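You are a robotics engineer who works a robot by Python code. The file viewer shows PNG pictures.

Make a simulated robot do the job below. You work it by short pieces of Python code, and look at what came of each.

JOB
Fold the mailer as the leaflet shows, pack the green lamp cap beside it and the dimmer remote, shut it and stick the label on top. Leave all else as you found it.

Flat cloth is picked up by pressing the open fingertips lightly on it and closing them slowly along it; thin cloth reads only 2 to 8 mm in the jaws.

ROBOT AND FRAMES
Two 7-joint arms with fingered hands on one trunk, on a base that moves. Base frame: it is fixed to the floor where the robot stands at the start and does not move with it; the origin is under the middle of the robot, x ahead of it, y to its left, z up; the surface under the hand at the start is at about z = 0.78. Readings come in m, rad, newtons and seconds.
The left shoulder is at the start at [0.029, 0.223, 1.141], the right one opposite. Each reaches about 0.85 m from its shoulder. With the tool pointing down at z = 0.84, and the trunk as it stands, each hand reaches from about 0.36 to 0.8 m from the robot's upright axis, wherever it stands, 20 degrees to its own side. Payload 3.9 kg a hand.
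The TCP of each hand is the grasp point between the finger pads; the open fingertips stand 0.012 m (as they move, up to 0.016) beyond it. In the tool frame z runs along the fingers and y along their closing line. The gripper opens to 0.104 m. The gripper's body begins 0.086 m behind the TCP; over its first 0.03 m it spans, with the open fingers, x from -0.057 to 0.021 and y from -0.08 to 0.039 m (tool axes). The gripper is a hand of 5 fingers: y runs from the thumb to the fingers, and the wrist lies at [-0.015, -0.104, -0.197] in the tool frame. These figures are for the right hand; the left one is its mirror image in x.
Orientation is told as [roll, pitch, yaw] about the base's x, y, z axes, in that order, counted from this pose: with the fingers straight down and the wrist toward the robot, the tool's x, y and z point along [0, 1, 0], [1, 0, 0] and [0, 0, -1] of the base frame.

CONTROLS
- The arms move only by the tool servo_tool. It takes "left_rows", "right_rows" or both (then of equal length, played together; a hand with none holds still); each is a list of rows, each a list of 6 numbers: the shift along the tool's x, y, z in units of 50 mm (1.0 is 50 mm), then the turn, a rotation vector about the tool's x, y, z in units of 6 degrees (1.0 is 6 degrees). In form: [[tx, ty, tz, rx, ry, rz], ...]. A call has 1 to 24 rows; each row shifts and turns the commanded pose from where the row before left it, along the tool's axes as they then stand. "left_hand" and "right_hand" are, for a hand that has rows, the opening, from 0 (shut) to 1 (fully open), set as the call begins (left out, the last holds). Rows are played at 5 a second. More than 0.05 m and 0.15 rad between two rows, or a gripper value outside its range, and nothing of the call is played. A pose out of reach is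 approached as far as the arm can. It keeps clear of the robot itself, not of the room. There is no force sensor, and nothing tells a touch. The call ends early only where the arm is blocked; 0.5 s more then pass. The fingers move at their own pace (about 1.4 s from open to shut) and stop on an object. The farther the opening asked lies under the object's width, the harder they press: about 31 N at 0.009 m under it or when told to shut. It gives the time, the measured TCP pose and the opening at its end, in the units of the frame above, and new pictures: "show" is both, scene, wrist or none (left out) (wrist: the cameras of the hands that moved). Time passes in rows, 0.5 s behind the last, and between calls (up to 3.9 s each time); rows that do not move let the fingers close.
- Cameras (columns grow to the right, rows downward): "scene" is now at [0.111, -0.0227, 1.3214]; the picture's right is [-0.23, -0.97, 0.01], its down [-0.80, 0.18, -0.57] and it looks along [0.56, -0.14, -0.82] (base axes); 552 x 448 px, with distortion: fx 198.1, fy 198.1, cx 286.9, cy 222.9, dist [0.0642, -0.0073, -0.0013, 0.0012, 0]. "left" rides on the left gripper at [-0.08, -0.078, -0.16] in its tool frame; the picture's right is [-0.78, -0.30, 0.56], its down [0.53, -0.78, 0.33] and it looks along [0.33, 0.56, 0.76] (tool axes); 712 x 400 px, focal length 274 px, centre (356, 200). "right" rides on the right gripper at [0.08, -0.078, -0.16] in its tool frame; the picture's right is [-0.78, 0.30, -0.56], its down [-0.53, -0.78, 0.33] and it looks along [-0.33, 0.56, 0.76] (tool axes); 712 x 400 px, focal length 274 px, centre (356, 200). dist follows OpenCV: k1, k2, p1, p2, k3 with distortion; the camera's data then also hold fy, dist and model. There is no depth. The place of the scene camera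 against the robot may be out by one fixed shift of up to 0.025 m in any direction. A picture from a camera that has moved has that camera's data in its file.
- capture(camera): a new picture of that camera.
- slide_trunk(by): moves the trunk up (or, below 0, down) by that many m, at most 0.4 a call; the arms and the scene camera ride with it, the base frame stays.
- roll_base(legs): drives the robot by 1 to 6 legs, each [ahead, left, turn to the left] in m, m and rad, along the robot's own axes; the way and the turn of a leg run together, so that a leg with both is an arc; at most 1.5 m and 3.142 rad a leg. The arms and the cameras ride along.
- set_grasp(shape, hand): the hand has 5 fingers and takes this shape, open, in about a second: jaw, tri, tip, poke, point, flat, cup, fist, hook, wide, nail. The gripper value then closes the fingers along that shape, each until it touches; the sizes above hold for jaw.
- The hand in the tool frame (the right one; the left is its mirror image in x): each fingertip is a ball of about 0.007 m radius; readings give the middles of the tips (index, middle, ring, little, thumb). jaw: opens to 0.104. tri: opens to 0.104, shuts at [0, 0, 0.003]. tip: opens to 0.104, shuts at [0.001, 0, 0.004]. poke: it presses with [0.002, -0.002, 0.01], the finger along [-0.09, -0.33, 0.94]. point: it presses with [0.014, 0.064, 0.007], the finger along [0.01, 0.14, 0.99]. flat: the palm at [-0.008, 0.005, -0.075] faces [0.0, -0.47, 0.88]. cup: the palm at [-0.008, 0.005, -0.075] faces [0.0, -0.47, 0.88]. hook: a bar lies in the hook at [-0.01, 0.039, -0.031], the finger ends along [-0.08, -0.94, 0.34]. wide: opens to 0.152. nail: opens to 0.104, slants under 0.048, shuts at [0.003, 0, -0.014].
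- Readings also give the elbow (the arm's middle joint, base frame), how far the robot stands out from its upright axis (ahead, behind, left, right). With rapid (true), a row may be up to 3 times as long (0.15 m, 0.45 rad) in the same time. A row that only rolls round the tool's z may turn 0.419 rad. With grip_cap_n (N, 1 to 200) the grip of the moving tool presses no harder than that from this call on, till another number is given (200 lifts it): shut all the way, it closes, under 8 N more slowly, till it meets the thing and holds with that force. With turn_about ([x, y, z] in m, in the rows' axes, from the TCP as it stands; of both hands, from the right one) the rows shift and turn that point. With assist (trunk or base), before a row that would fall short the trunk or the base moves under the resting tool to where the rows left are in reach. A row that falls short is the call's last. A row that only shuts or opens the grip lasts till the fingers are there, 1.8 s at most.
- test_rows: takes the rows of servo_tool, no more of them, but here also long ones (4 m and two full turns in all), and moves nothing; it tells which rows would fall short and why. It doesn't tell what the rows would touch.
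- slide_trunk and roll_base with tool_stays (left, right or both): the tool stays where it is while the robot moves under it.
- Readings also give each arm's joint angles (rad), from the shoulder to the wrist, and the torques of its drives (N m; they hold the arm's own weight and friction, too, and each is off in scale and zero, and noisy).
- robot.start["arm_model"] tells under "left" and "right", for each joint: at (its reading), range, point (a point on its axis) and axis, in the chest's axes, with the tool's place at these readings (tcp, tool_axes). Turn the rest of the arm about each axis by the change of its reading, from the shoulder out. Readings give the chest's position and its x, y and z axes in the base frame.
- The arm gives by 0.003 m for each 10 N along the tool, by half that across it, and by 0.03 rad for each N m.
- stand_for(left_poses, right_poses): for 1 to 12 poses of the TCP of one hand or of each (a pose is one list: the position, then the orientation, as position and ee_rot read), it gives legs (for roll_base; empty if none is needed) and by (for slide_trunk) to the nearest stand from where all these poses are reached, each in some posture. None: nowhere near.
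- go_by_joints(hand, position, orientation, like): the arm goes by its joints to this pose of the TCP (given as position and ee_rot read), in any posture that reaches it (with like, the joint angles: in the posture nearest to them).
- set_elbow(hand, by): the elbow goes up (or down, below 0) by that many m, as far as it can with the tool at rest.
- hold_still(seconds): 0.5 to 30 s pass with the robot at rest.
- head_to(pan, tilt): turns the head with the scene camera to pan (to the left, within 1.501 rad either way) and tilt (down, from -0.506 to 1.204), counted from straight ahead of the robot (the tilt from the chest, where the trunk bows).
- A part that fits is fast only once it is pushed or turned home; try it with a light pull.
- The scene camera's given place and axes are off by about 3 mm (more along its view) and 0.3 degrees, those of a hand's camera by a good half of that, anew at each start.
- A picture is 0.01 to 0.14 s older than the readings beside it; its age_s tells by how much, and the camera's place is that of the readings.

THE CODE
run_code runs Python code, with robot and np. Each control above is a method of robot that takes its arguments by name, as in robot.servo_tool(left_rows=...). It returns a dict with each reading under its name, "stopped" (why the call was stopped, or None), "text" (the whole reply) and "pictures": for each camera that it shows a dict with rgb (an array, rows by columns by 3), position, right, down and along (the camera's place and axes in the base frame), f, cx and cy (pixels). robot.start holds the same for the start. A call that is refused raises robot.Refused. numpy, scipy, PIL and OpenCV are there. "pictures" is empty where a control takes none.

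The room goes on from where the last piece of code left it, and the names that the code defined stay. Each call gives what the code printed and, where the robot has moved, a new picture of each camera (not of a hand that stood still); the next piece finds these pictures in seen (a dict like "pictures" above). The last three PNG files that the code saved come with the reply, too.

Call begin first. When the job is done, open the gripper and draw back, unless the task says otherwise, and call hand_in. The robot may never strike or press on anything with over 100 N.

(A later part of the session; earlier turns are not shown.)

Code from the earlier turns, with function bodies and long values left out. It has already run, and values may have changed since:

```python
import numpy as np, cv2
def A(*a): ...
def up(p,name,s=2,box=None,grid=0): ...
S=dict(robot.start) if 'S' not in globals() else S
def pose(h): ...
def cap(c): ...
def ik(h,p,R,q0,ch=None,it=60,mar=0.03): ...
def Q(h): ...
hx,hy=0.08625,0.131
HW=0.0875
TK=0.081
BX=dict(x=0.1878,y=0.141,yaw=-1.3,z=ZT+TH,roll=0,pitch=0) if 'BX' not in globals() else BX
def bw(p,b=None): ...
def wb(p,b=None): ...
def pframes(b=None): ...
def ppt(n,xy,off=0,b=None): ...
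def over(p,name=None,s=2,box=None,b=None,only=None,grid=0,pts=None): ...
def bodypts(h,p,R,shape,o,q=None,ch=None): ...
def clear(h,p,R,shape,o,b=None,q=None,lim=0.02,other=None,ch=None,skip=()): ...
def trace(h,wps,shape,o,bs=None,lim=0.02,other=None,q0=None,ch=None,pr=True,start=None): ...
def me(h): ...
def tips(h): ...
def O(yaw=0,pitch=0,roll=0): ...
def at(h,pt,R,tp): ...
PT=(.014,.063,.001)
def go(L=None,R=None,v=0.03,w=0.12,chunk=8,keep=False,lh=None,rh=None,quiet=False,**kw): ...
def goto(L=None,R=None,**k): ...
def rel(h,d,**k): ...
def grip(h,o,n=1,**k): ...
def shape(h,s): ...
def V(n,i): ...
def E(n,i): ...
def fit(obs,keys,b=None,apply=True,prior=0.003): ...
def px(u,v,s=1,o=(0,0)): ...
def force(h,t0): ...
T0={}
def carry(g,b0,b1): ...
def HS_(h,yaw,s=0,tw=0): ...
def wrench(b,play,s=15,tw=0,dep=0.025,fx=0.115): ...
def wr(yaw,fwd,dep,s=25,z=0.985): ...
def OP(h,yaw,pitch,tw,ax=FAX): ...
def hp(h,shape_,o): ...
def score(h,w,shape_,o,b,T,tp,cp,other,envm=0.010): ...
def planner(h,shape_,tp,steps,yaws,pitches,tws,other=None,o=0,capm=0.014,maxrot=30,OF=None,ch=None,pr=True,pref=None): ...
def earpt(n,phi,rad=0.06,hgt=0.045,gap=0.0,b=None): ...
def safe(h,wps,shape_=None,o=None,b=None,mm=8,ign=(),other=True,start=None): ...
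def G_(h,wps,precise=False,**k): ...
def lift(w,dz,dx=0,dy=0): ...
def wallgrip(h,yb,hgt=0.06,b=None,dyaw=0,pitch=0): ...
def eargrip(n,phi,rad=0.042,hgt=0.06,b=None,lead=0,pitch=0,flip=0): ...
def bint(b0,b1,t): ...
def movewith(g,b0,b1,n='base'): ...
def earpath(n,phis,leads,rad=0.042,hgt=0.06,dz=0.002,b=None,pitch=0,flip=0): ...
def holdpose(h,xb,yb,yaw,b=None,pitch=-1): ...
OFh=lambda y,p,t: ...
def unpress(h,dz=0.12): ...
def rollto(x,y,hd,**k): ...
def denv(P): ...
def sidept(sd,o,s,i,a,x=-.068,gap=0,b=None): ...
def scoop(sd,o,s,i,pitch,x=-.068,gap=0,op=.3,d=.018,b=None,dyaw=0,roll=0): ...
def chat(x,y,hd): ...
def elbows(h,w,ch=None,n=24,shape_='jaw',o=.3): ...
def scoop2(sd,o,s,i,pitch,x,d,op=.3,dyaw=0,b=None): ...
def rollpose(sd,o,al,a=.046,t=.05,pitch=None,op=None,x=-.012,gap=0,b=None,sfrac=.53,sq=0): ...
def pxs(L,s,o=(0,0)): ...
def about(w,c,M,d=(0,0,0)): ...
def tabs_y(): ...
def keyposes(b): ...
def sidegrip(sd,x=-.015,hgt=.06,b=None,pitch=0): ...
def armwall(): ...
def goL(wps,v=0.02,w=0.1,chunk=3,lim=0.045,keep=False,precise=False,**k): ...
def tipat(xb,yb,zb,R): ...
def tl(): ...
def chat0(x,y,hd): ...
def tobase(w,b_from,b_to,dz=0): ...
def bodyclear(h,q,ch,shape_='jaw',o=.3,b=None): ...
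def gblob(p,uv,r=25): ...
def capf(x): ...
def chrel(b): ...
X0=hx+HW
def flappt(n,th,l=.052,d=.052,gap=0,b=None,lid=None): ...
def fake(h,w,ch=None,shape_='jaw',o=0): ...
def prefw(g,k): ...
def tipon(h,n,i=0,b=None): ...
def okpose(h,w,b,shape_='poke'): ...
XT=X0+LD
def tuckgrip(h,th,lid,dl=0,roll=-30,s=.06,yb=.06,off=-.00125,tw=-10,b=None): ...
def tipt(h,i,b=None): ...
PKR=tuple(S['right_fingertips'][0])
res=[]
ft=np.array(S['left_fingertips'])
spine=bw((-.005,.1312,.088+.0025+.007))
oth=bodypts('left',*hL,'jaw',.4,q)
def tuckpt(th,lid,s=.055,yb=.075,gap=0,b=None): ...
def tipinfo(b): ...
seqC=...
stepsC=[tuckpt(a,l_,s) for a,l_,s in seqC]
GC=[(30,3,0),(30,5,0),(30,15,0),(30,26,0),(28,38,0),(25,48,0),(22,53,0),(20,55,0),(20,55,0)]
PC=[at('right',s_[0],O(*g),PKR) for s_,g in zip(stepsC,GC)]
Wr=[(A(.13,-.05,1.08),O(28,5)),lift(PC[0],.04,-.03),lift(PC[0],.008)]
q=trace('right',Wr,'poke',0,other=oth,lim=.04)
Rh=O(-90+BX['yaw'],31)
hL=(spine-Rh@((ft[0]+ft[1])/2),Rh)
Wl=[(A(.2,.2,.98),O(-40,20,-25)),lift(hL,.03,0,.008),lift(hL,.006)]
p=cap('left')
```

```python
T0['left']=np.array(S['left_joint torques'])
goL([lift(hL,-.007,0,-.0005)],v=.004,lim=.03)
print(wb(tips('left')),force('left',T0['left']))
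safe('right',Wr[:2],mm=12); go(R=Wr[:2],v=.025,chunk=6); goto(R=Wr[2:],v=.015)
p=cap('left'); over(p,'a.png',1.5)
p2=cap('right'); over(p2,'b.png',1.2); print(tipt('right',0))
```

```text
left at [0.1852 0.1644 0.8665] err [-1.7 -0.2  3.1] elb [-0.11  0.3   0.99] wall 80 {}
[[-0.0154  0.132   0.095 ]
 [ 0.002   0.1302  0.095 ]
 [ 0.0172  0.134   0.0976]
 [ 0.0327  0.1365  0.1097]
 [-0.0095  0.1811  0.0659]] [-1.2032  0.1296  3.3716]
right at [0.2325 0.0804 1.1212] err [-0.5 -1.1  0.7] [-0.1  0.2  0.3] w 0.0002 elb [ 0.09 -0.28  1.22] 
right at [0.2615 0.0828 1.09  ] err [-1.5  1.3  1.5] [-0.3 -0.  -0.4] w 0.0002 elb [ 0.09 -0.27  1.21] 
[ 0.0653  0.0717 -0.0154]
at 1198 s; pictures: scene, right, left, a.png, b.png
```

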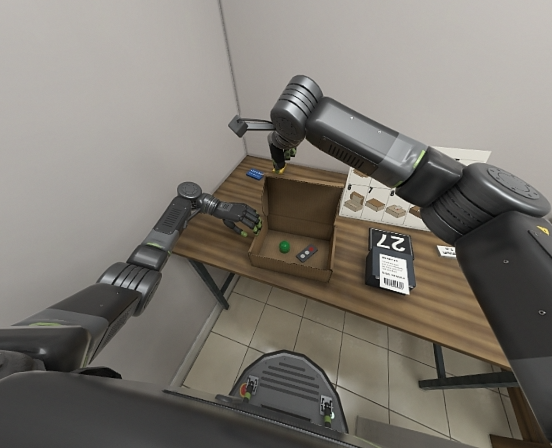

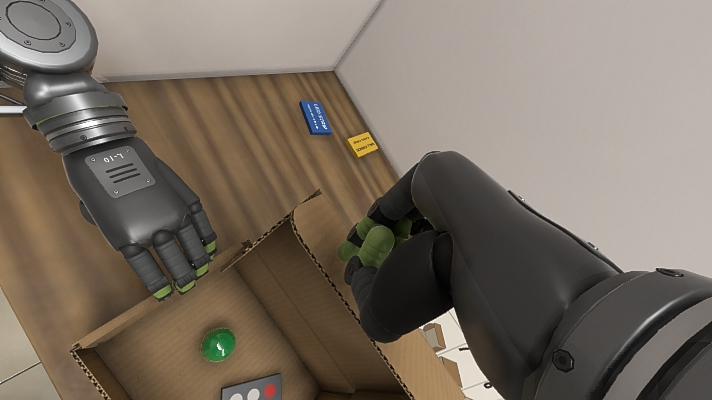

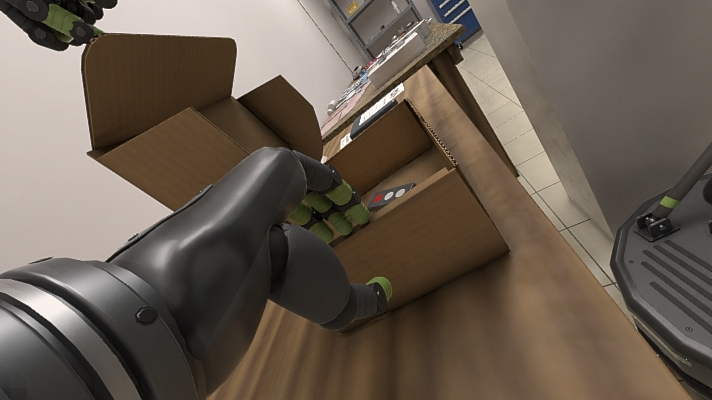

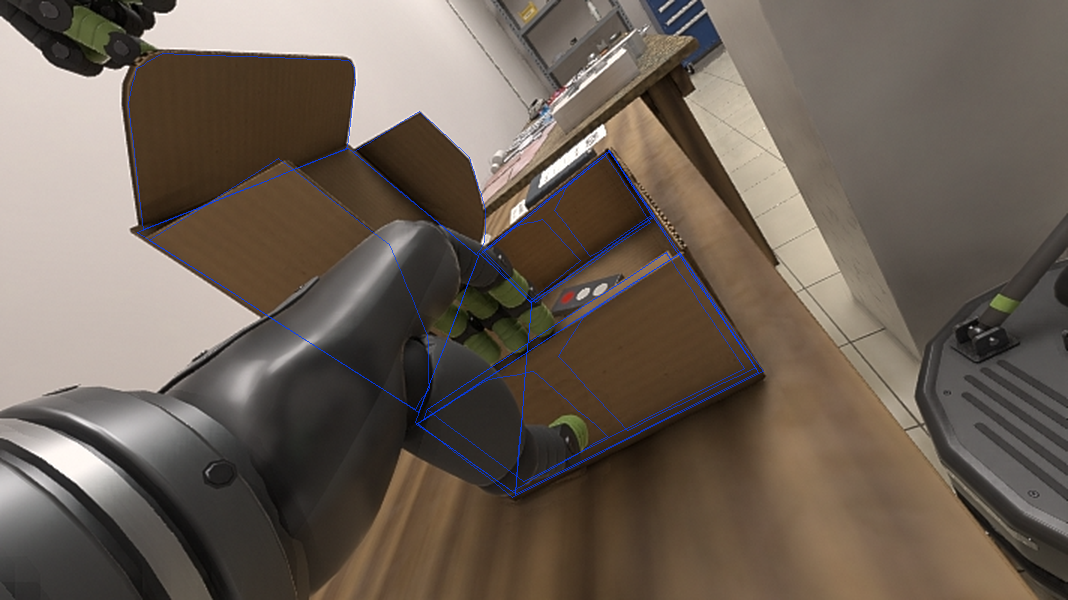

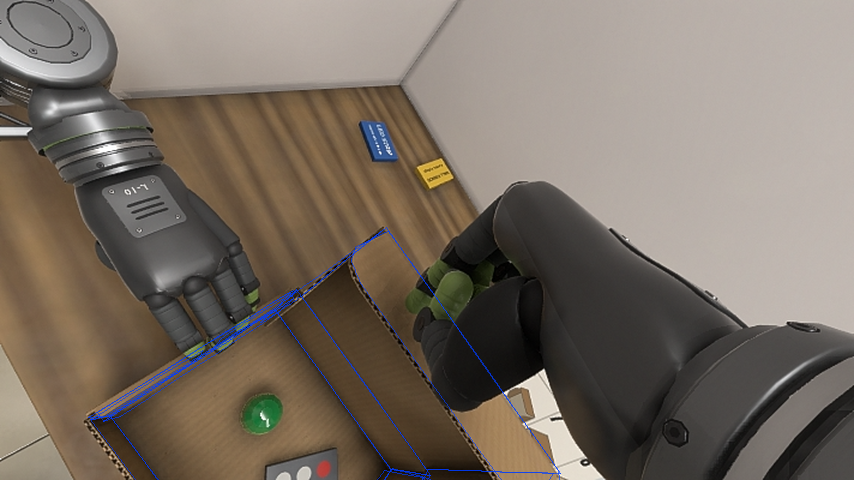

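```python
up(p2,'a.png',5,(120,180,330,330)); over(p2,'b.png',5,(120,180,330,330),only=['dL','sL','lid'],pts=tips('left'))
print(wb(p2['position']))
```

```text
[-0.0481  0.1019  0.4602]
at 1198 s; pictures: a.png, b.png
```

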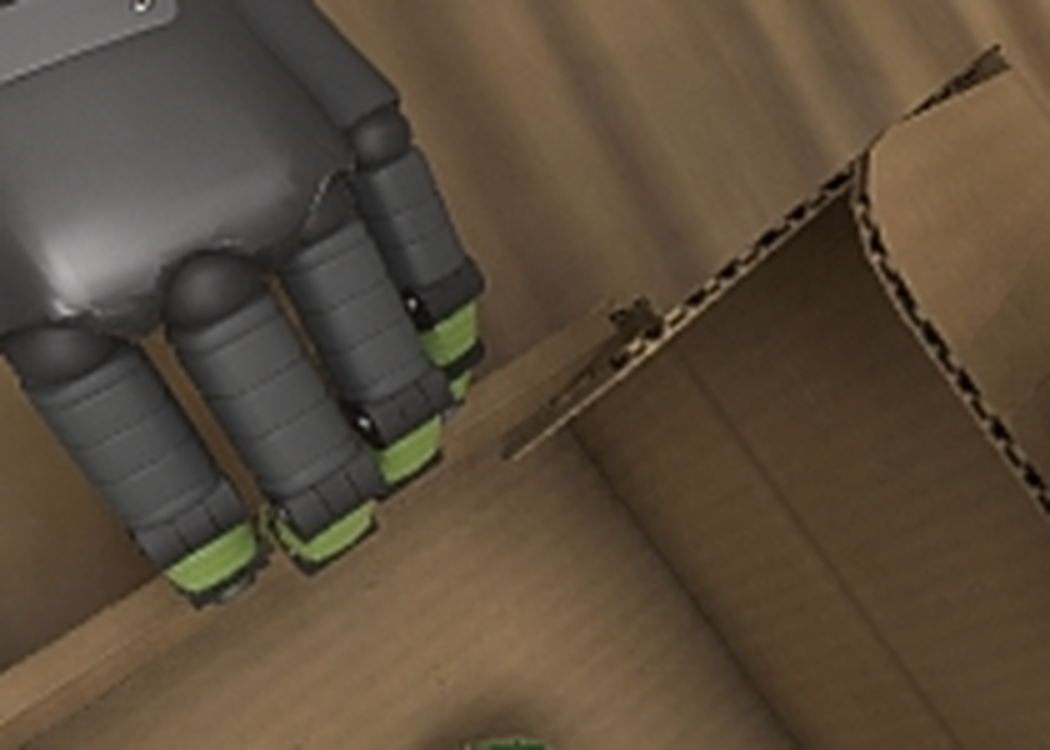

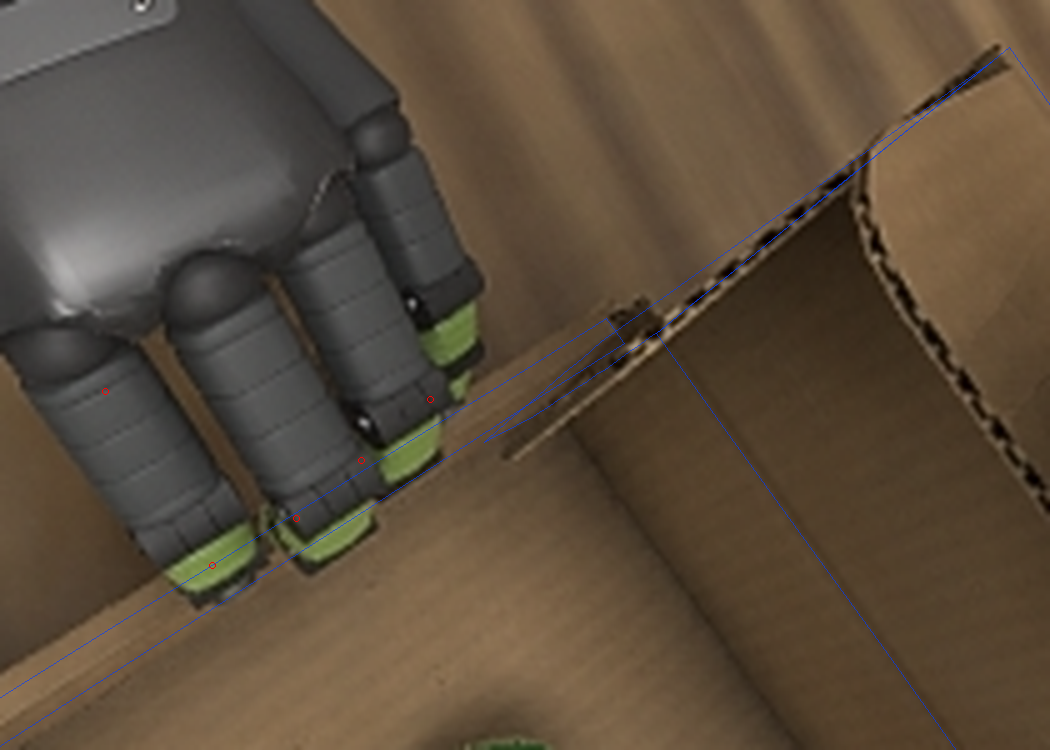

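```python
Rh=O(-90+BX['yaw'],38); spine=bw((-.005,.1326,.088+.007)); hL=(spine-Rh@((ft[0]+ft[1])/2),Rh)
print(clear('left',*hL,'jaw',.4,None,ik('left',*hL,Q('left'))[0],.05))
rel('left',(0,0,.012),v=.005)
goL([lift(hL,.006)],v=.006,precise=True,lim=.03); T0['left']=np.array(S['left_joint torques'])
goL([lift(hL,-.008)],v=.004,lim=.03)
print(wb(tips('left')),force('left',T0['left']))
PKR=tuple(S['right_fingertips'][0])
PC=[at('right',s_[0],O(*g),PKR) for s_,g in zip(stepsC,GC)]
go(R=PC[:4],v=.008,w=.06,chunk=8)
BX.update(tuck=86,lid=26)
p=cap('left'); over(p,'a.png',1.5)
p2=cap('right'); over(p2,'b.png',1.2); print(tipt('right',0))
```

```text
{'eFL:fing': 10, 'eFL:thumb': 39, 'eBL:fing': 11, 'eBL:thumb': 42, 'oL:fing': 0, 'oL:thumb': 37, 'sL:fing': -1, 'sL:thumb': 46, 'iL:fing': 6, 'iL:thumb': 48, 'dL:fing': 19, 'dL:palm': 49}
left at [0.1846 0.1655 0.8763] err [-1.1  1.9 -2.8] [0.4 0.3 0.1] w 0.043 elb [-0.11  0.3   0.99] 
left at [0.1867 0.1654 0.8697] err [-0.2  0.3 -1. ] elb [-0.11  0.29  0.99] wall 66 {}
left at [0.188  0.1675 0.8618] err [1.1 2.4 5.1] [-0.5 -0.2  0. ] w 0.0432 elb [-0.1   0.29  0.99] {'left:wallL': 49}
left at [0.188  0.1675 0.8618] err [1.1 2.4 5.1] elb [-0.1   0.29  0.99] wall 63 {'left:wallL': 49}
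[[-0.0122  0.134   0.0938]
 [ 0.005   0.1341  0.0946]
 [ 0.0202  0.139   0.0958]
 [ 0.0358  0.1431  0.1074]
 [-0.0058  0.1801  0.0586]] [-0.1594  1.4088  7.8176]
right at [0.1675 0.077  1.0215] err [-1.8 -1.   0.9] [ 0.3 -0.3  0. ] w 0.0002 elb [ 0.08 -0.32  1.13] 
[ 0.0534  0.0755 -0.0101]
at 1208 s; pictures: scene, right, left, a.png, b.png
```

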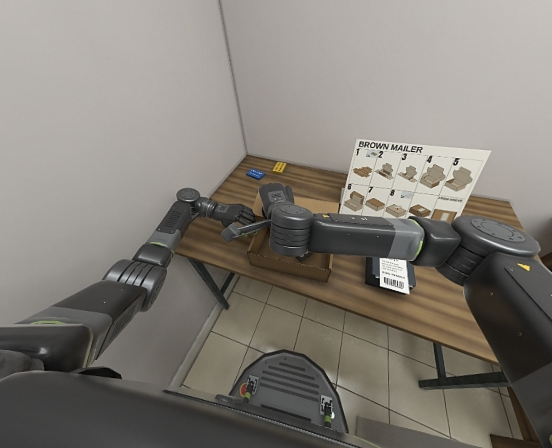

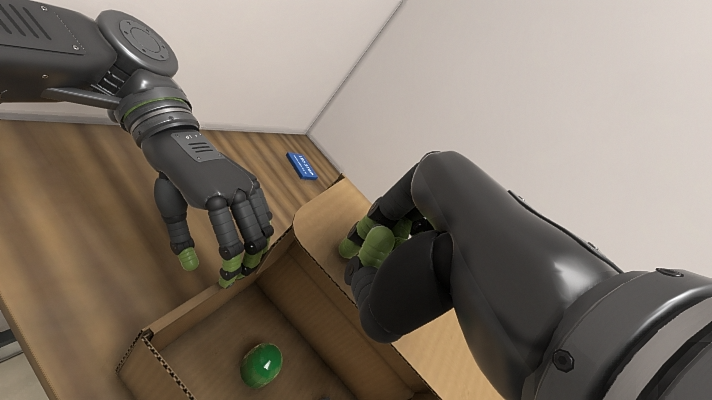

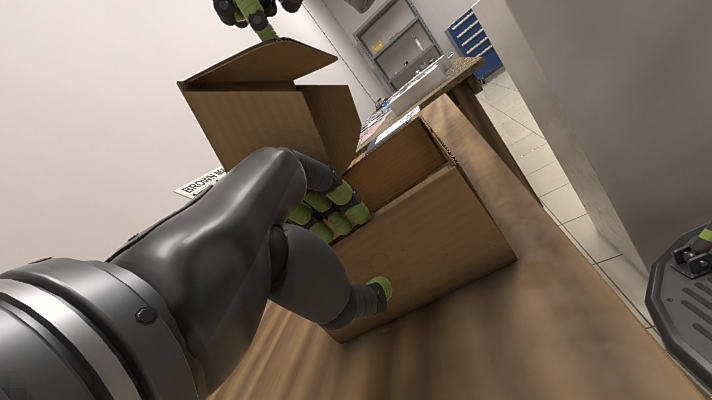

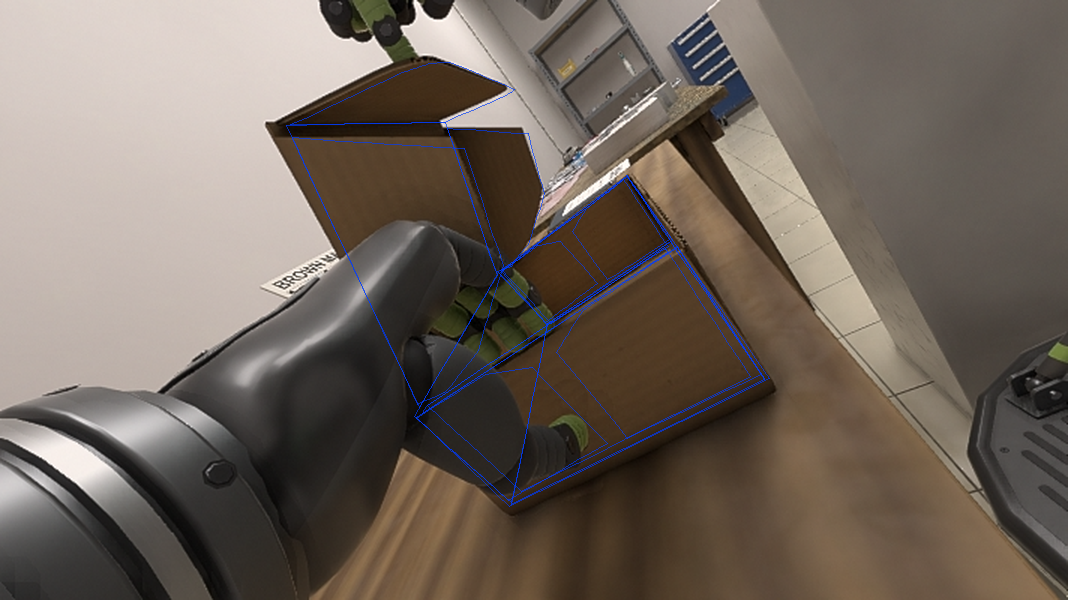

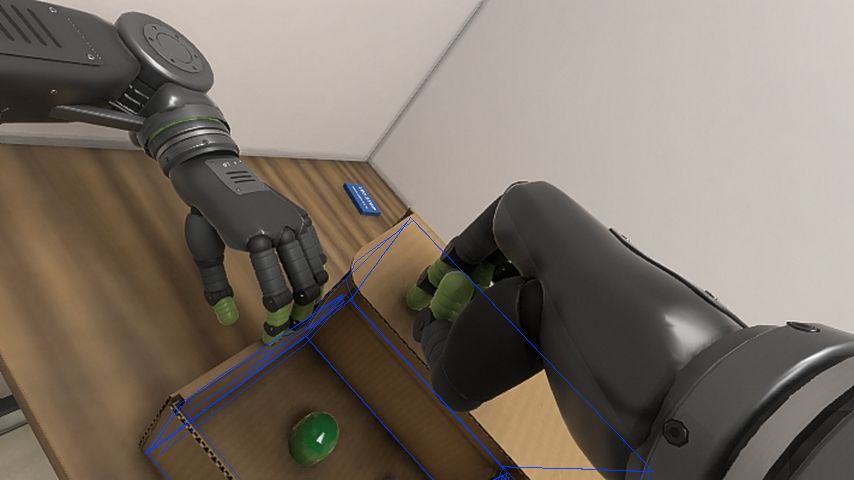

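```python
obs=[(p,V('lid',2),px(272,124,1.5)),(p,V('dL',4),px(450,138,1.5)),(p,V('dR',4),px(523,129,1.5)),(p,V('lid',1),px(442,122,1.5)),(p,E('tuck',3),px(480,76,1.5)),(p,('oL',(-.088,.132)),px(771,385,1.5)),(p,('oL',(.088,.132)),px(513,509,1.5)),
     (p2,('F',(-hx-HW,.129)),px(175,400,1.2)),(p2,V('F',3),px(143,446,1.2)),(p2,V('lid',2),px(411,211,1.2)),(p2,E('tuck',3),px(410,362,1.2))]
fit(obs,['x','y','yaw','lid','tuck','dL','dR']); c=tipt('right',0); print(c)
seqC2=[(88,36,c[0]),(92,45,c[0]-.001),(97,52,c[0]-.002)]
st_=[tuckpt(a,l_,s,yb=c[1]) for a,l_,s in seqC2]
P_=[at('right',s_[0],O(*g),tuple(S['right_fingertips'][0])) for s_,g in zip(st_,[(28,35,0),(26,43,0),(25,48,0)])]
trace('right',P_,'poke',0,bs=[s_[1] for s_ in st_],other=me('left'),lim=.025)
go(R=P_,v=.007,w=.06,chunk=8)
BX.update(tuck=97,lid=52)
p=cap('left'); over(p,'a.png',1.5)
p2=cap('right'); over(p2,'b.png',1.2); print(tipt('right',0))
```

```text
fit {'x': 0.2, 'y': 0.0117, 'yaw': 2.3, 'lid': 24.2, 'tuck': 89.2, 'dL': 93.1, 'dR': 104.8} res px [1.2 4.2 0.  2.  0.8 2.2 2.1 1.  1.1 0.5 1.1]
[ 0.0562  0.0708 -0.0104]
0 [0.139 0.076 0.994] e 0.000 m 0.48 [ 1.2  0.2 -1.7  2.  -0.1 -1.5  1.5] {'tuck:fing': -1, 'tuck:curl': 20, 'tuck:thumb': 21}
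1 [0.124 0.075 0.966] e 0.000 m 0.45 [ 1.1  0.1 -1.8  2.  -0.4 -1.6  1.6] {'tuck:fing': -1, 'tuck:curl': 18, 'tuck:thumb': 23}
2 [0.118 0.075 0.943] e 0.000 m 0.43 [ 1.   0.1 -1.9  1.9 -0.6 -1.6  1.7] {'lid:curl': 20, 'tuck:fing': -1, 'tuck:curl': 16}
right at [0.1193 0.076  0.9414] err [ 1.5  0.7 -1.4] [-0.6  0.3  0.3] w 0.0002 elb [ 0.05 -0.3   1.04] {'left:wallL': 50}
[ 0.0571  0.0715 -0.0093]
at 1213 s; pictures: scene, right, a.png, b.png
```

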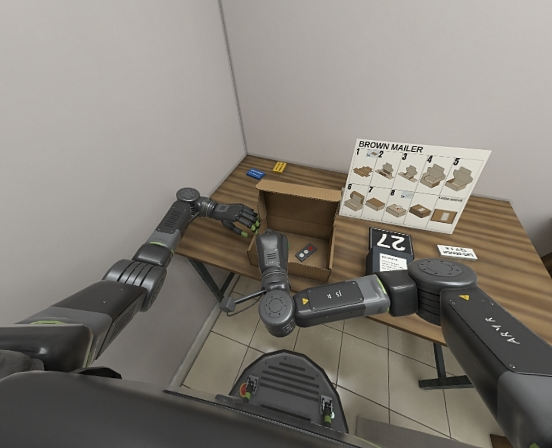

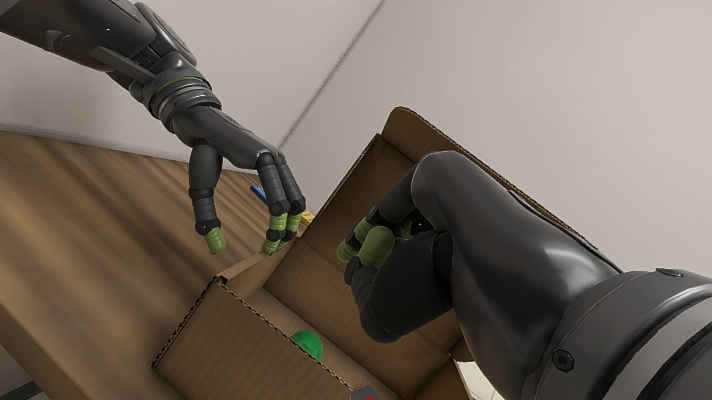

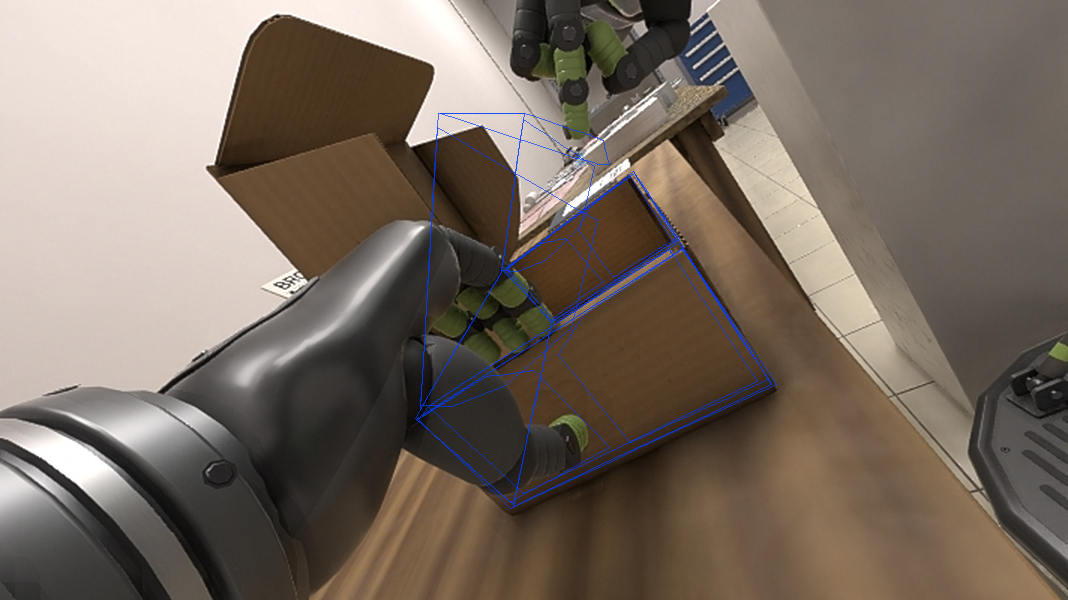

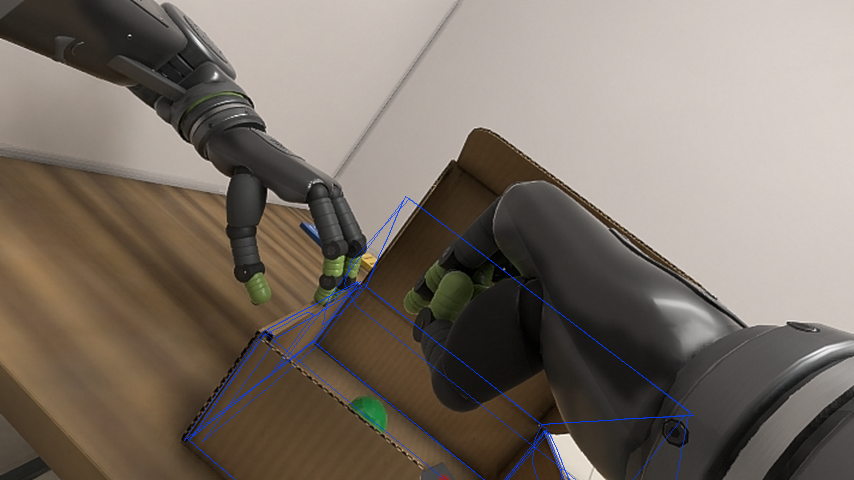

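```python
BX.update(lid=11,tuck=67,dR=96)
obs=[(p,V('lid',2),px(212,167,1.5)),(p,V('dL',4),px(373,134,1.5)),(p,V('dR',4),px(482,126,1.5)),(p,V('lid',1),px(405,142,1.5)),(p,E('tuck',3),px(360,40,1.5)),(p,('oL',(-.088,.132)),px(771,385,1.5)),(p,('oL',(.088,.132)),px(513,509,1.5)),
     (p2,('F',(-hx-HW,.129)),px(264,335,1.2)),(p2,V('F',3),px(186,438,1.2)),(p2,V('lid',0),px(545,428,1.2)),(p2,E('tuck',3),px(600,210,1.2)),(p2,E('dL',4),px(420,210,1.2))]
fit(obs,['x','y','yaw','lid','tuck','dL','dR'])
over(p,'a.png',1.5); over(p2,'b.png',1.5)
ps=cap('scene'); up(ps,'c.png',8,(240,170,350,280))
```

```text
fit {'x': 0.199, 'y': 0.0118, 'yaw': 2.1, 'lid': 8.7, 'tuck': 68.4, 'dL': 97.3, 'dR': 103.6} res px [1.  0.9 0.8 2.6 0.3 3.1 1.4 0.9 1.6 3.1 0.1 0. ]
at 1213 s; pictures: a.png, b.png, c.png
```

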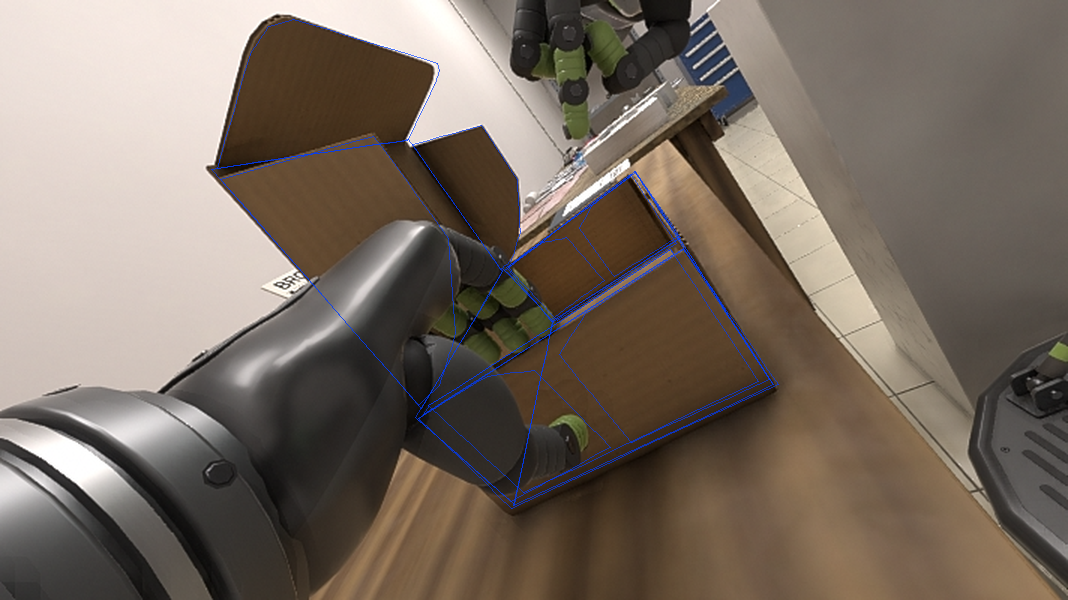

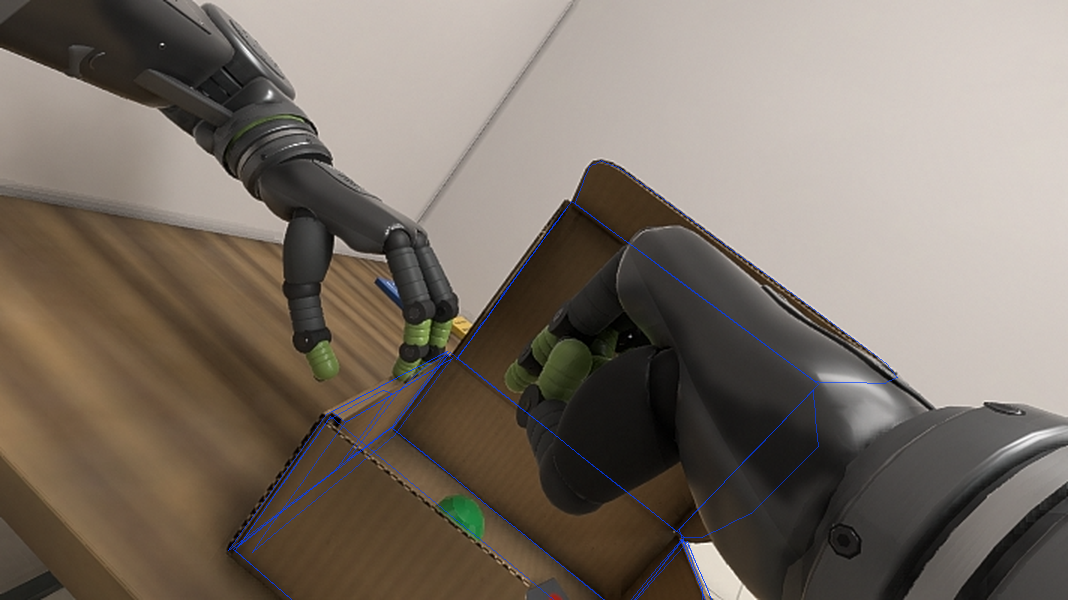

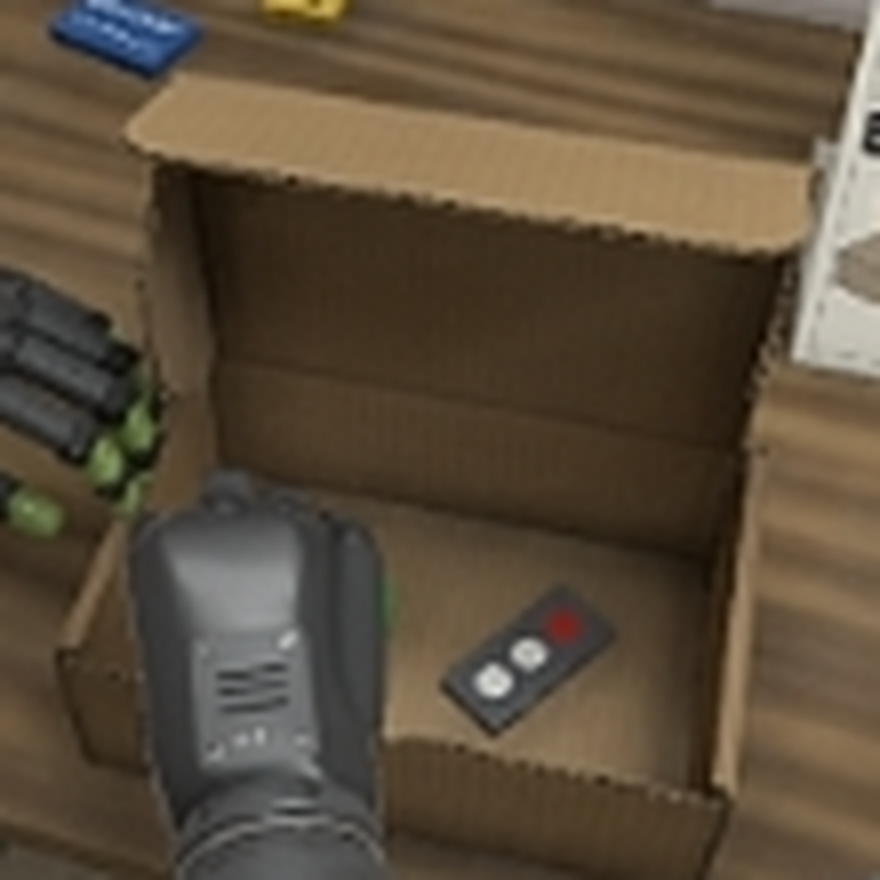

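```python
BX.update(dR=98)
def lidpt(lid,l=.148,yb=.04,gap=0,b=None):
    b=dict(BX if b is None else b,lid=lid); return ppt('lid',(X0+l,yb),-.0095-gap,b),b,('lid',)
def tipl(h,i,b=None):
    t,R=pframes(b)['lid']; l=(tips(h)[i]-t)@R; return np.array([l[0]-X0,l[1],l[2]]).round(4)
PKR=tuple(S['right_fingertips'][0])
stL=[lidpt(BX['lid'],gap=.008)]+[lidpt(a) for a in (16,24,32,40,50,62)]
GL_=[(70,0,0),(70,0,0),(68,0,0),(65,0,0),(62,0,0),(58,0,0),(55,0,0)]
PLd=[at('right',s_[0],O(*g),PKR) for s_,g in zip(stL,GL_)]
Wr=[(A(.11,.05,1.0),O(28,35)),(A(.14,.04,1.11),O(40,12)),(A(.25,.05,1.1),O(65,0)),lift(PLd[0],.05,.004),PLd[0]]
q=trace('right',Wr,'poke',0,other=me('left'),lim=.04)
trace('right',PLd,'poke',0,bs=[s_[1] for s_ in stL],other=me('left'),q0=q,start=Wr[-1],lim=.03)
```

```text
0 [0.11 0.05 1.  ] e 0.000 m 0.34 [ 1.2  0.2 -1.7  2.2 -0.1 -1.6  1.5] {}
1 [0.14 0.04 1.11] e 0.000 m 0.32 [ 1.5  0.3 -1.3  2.   0.8 -1.4  1.1] {'tuck:curl': 35}
2 [0.25 0.05 1.1 ] e 0.000 m 0.57 [ 1.5  0.2 -1.2  1.3  1.4 -1.2  0.1] {'tuck:fing': 29}
3 [0.299 0.053 1.072] e 0.000 m 0.47 [ 1.5  0.1 -1.2  1.   1.5 -1.2 -0.3] {'lid:fing': 29, 'tuck:fing': 28}
4 [0.295 0.053 1.022] e 0.000 m 0.48 [ 1.4  0.1 -1.2  1.   1.4 -1.1 -0.3] {'lid:fing': 10, 'lid:thumb': 0, 'tuck:fing': 13, 'tuck:thumb': 0, 'lid:curl': 23, 'tuck:curl': 23}
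0 [0.295 0.053 1.022] e 0.000 m 0.49 [ 1.4  0.1 -1.2  1.   1.4 -1.1 -0.3] {'lid:fing': 10, 'lid:curl': 23, 'lid:thumb': 0, 'tuck:fing': 13, 'tuck:curl': 23, 'tuck:thumb': 0}
1 [0.268 0.052 1.02 ] e 0.000 m 0.52 [ 1.4  0.1 -1.3  1.2  1.4 -1.1 -0.1] {'lid:fing': 2, 'lid:curl': 18, 'lid:thumb': -4, 'tuck:fing': 8, 'tuck:curl': 19, 'tuck:thumb': -4}
2 [0.248 0.051 1.015] e 0.000 m 0.57 [ 1.4  0.2 -1.3  1.3  1.3 -1.1 -0. ] {'lid:fing': 1, 'lid:curl': 21, 'lid:thumb': -1, 'tuck:fing': 11, 'tuck:curl': 22, 'tuck:thumb': -1}
3 [0.228 0.05  1.008] e 0.000 m 0.60 [ 1.4  0.2 -1.3  1.4  1.2 -1.1  0.1] {'lid:fing': 1, 'lid:curl': 24, 'lid:thumb': 2, 'tuck:fing': 14, 'tuck:curl': 25, 'tuck:thumb': 2}
4 [0.21  0.049 0.998] e 0.000 m 0.63 [ 1.4  0.2 -1.3  1.5  1.2 -1.1  0.3] {'lid:fing': 1, 'lid:curl': 27, 'lid:thumb': 4, 'tuck:fing': 16, 'tuck:curl': 28, 'tuck:thumb': 5}
5 [0.189 0.048 0.982] e 0.000 m 0.65 [ 1.3  0.3 -1.4  1.6  1.1 -1.1  0.5] {'lid:fing': 0, 'lid:curl': 29, 'lid:thumb': 8, 'tuck:fing': 18, 'tuck:thumb': 9}
6 [0.169 0.048 0.958] e 0.000 m 0.66 [ 1.3  0.3 -1.4  1.7  0.9 -1.1  0.6] {'lid:fing': 0, 'lid:thumb': 12, 'tuck:fing': 20, 'tuck:thumb': 13}
at 1213 s; pictures: none, as the robot has not moved
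```

```python
stL=[lidpt(BX['lid'],l=.15,gap=.008)]+[lidpt(a,l=.15) for a in (16,24,32,40,50,62)]
GL_=[(78,0,12),(78,0,12),(75,0,9),(70,0,5),(65,0,2),(60,0,0),(55,0,0)]
PLd=[at('right',s_[0],O(*g),PKR) for s_,g in zip(stL,GL_)]
Wr=[(A(.10,.05,1.0),O(28,35)),(A(.13,.04,1.115),O(40,12)),(A(.25,.05,1.105),O(70,0,5)),lift(PLd[0],.055,.004),PLd[0]]
safe('right',Wr,mm=2); go(R=Wr[:4],v=.025,chunk=8); goto(R=Wr[4:],v=.015)
T0['right']=np.array(S['right_joint torques'])
go(R=PLd[1:3],v=.006,w=.06); print(force('right',T0['right']))
BX.update(lid=24); p=cap('left'); over(p,'c.png',1)
go(R=PLd[3:4],v=.005,w=.06); print(force('right',T0['right']))
BX.update(lid=32)
p=cap('left'); over(p,'a.png',1.5)
p2=cap('right'); over(p2,'b.png',1.2); print(tipl('right',0))
```

```text
right at [0.2997 0.0499 1.0798] err [ 0.5 -3.   1.3] [ 0.6  0.1 -0.1] w 0.0002 elb [ 0.09 -0.24  1.21] {'left:wallL': 50}
right at [0.2935 0.0519 1.023 ] err [-1.7 -1.  -0.5] [-0.  -0.5 -0.1] w 0.0002 elb [ 0.09 -0.25  1.19] {'left:wallL': 50}
right at [0.2487 0.0515 1.0163] err [ 1.2  0.4 -0.1] [0.3 0.3 0.1] w 0.0002 elb [ 0.09 -0.31  1.18] {'left:wallL': 50}
[ 0.3605 -0.1966  0.4127]
right at [0.2265 0.0506 1.0078] err [-1.1  0.4 -1.3] [-0.3 -0.4 -0.2] w 0.0002 elb [ 0.09 -0.34  1.18] {'left:wallL': 50}
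[-0.6051 -2.7157  2.1446]
[ 0.1484  0.0393 -0.0082]
at 1225 s; pictures: scene, right, c.png, a.png, b.png
```

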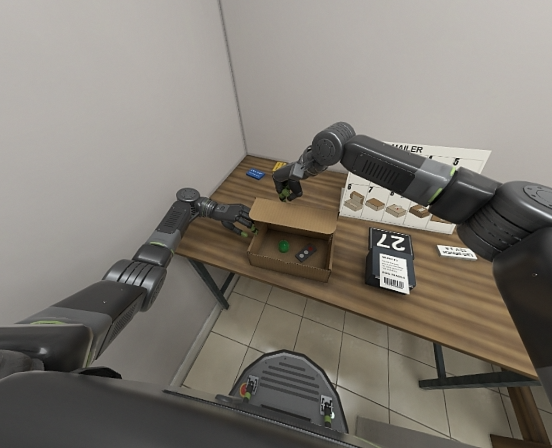

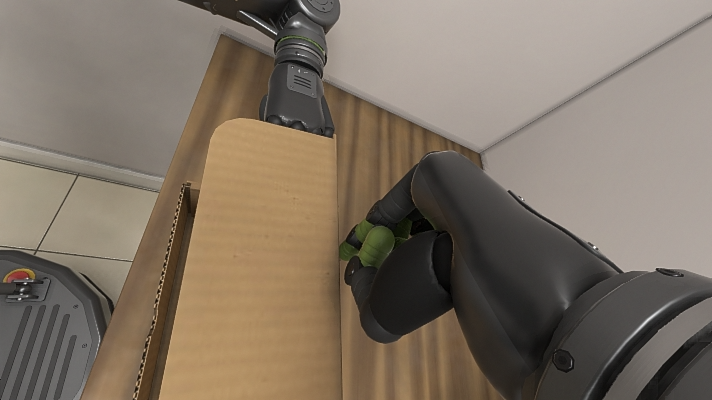

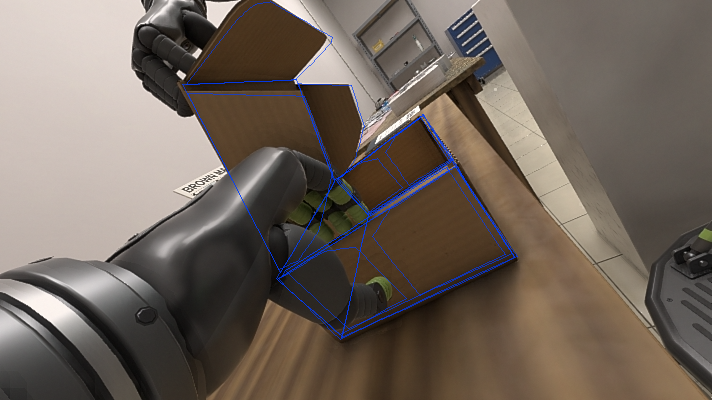

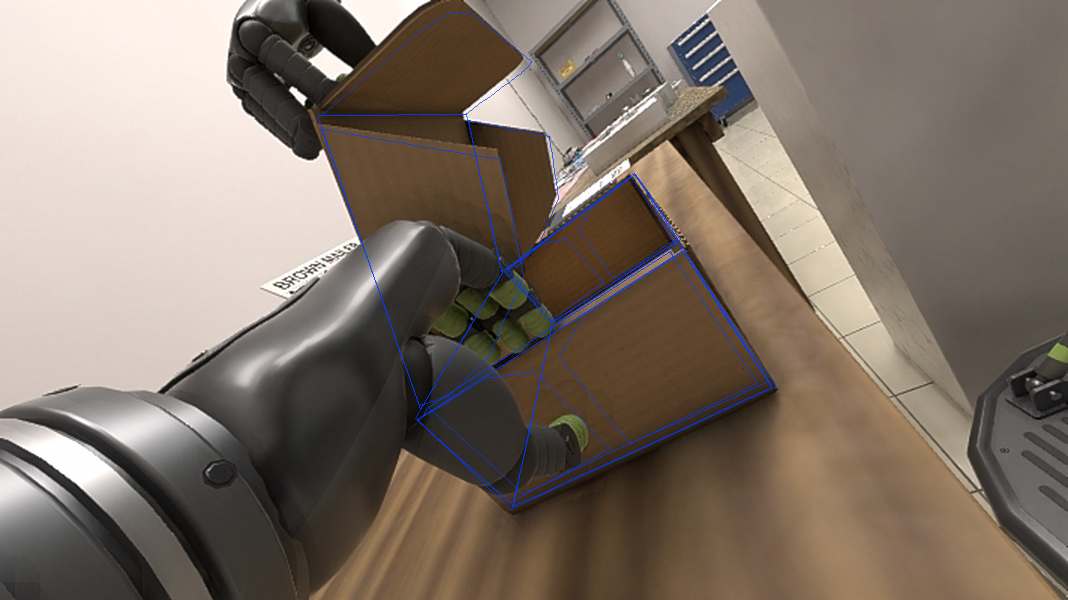

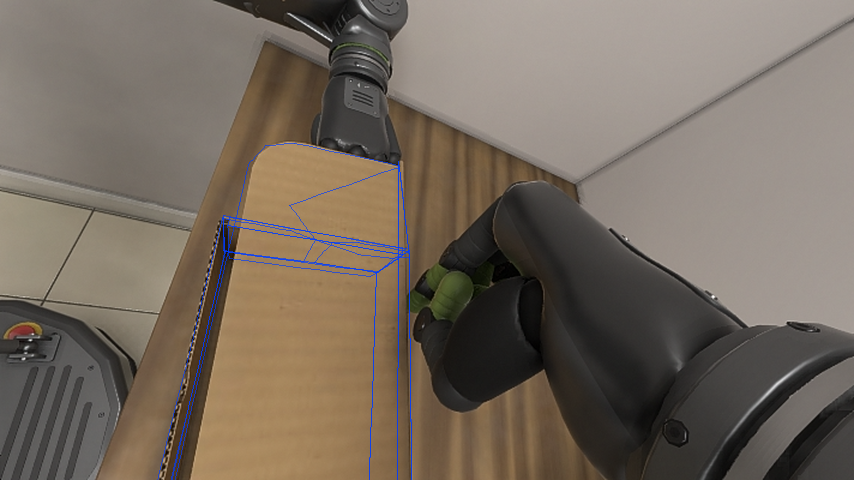

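```python
go(R=PLd[4:5],v=.005,w=.06); print(force('right',T0['right']))
BX.update(lid=40); p=cap('left'); over(p,'c.png',1)
if np.linalg.norm(pose('right')[0]-PLd[4][0])<.004:
    go(R=PLd[5:6],v=.005,w=.06); print(force('right',T0['right']))
    BX.update(lid=50)
p=cap('left'); over(p,'a.png',1.5)
ps=cap('scene'); up(ps,'b.png',8,(240,180,350,290))
```

```text
right at [0.2103 0.0491 1.0025] err [ 1.4 -0.3  3.4] [0.  0.  0.3] w 0.0002 elb [ 0.09 -0.34  1.19] 
[-0.7901 -2.6713  2.6656]
right at [0.1864 0.0473 0.982 ] err [-1.6 -1.2 -1. ] [ 0.2  0.1 -0.2] w 0.0002 elb [ 0.09 -0.35  1.18] 
[-2.7261 -4.6315  4.8796]
at 1228 s; pictures: scene, right, c.png, a.png, b.png
```

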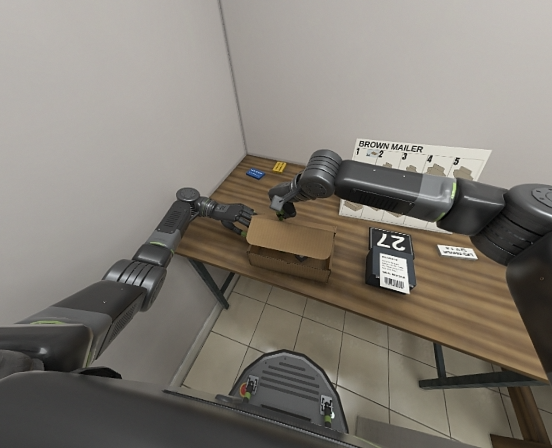

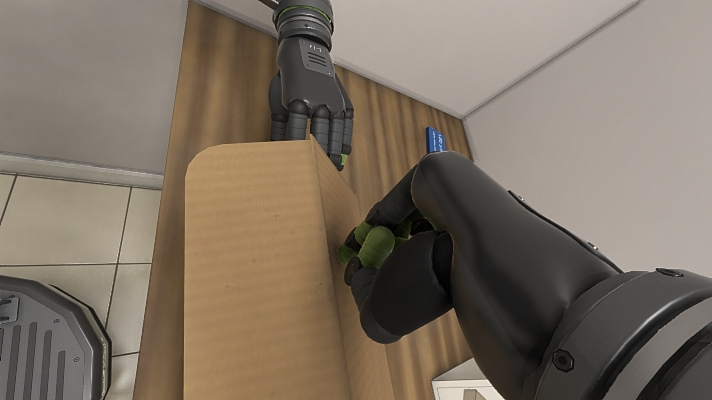

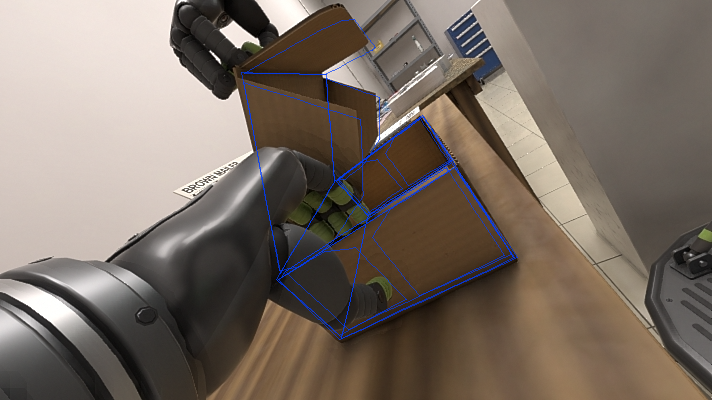

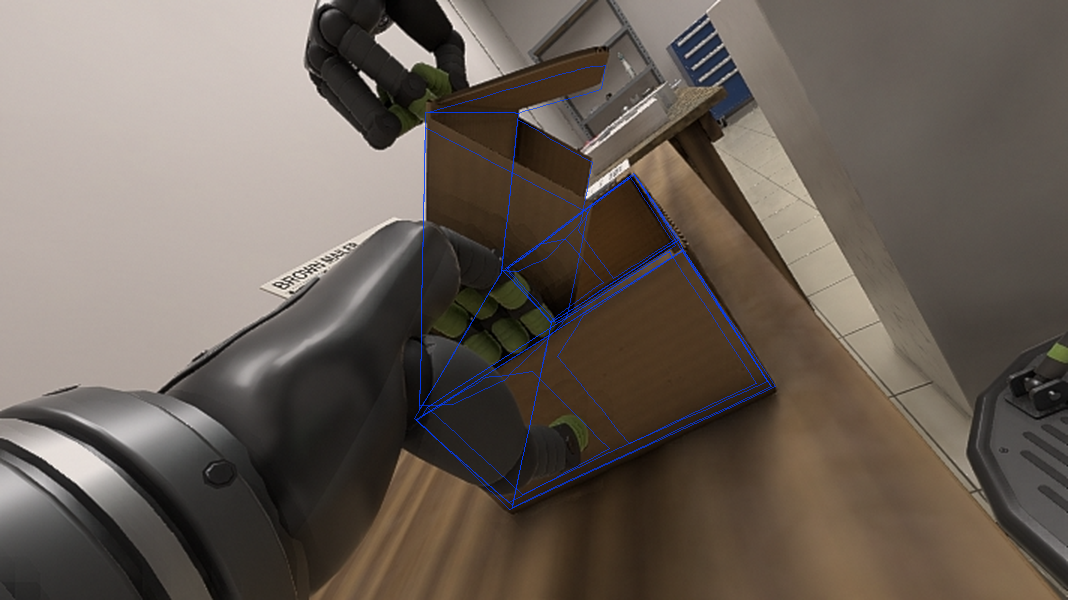

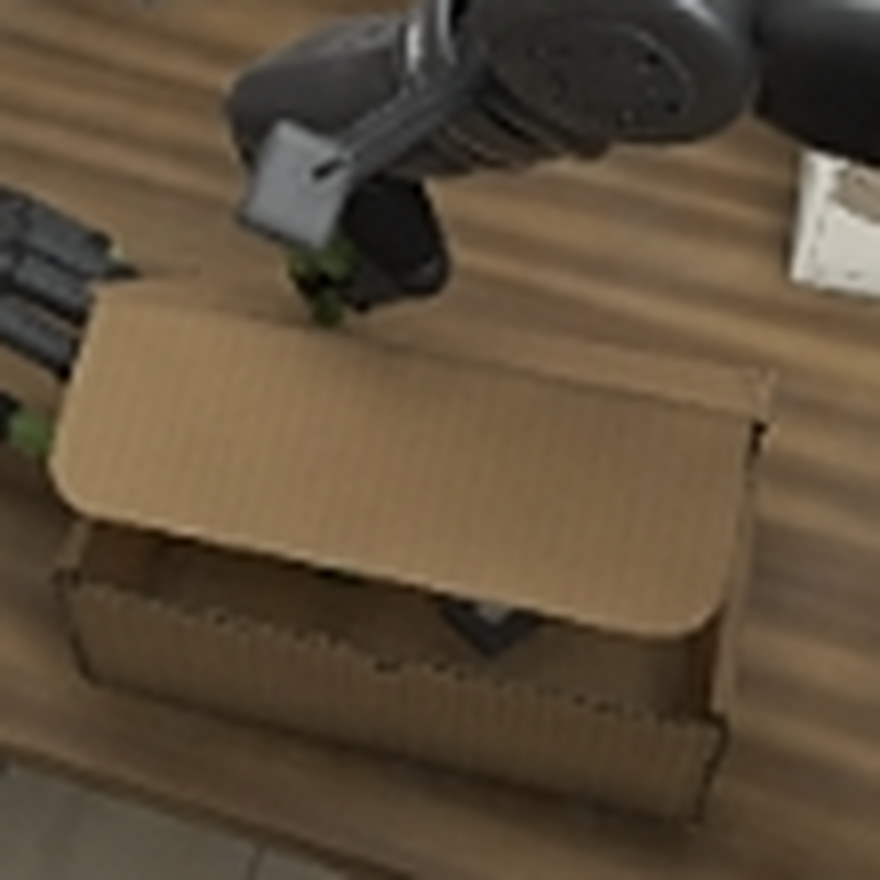

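```python
w68=at('right',lidpt(68,l=.148)[0],O(53,0,0),PKR); w59=at('right',lidpt(59,l=.148)[0],O(56,0,0),PKR)
print(tipinfo(dict(BX,lid=68,tuck=64)))
go(R=[w59,w68],v=.005,w=.06); BX.update(lid=68,tuck=64)
p=cap('left'); over(p,'a.png',1.5)
back=[at('right',lidpt(a,l=.148)[0],O(56,0,0),PKR) for a in (58,48,38)]
go(R=back,v=.007,w=.06); BX.update(lid=45)
p=cap('left'); over(p,'b.png',1.5)
```

```text
[-0.0391  0.0238]
right at [0.1623 0.0479 0.945 ] err [ 1.8  0.6 -0.1] [-0.2  0.  -0.1] w 0.0002 elb [ 0.09 -0.35  1.16] {'left:wallL': 49}
right at [0.2121 0.0497 1.    ] err [-1.9  0.4 -0.3] [-0.2 -0.   0.2] w 0.0002 elb [ 0.1  -0.34  1.19] {'left:wallL': 50}
at 1234 s; pictures: scene, right, a.png, b.png
```

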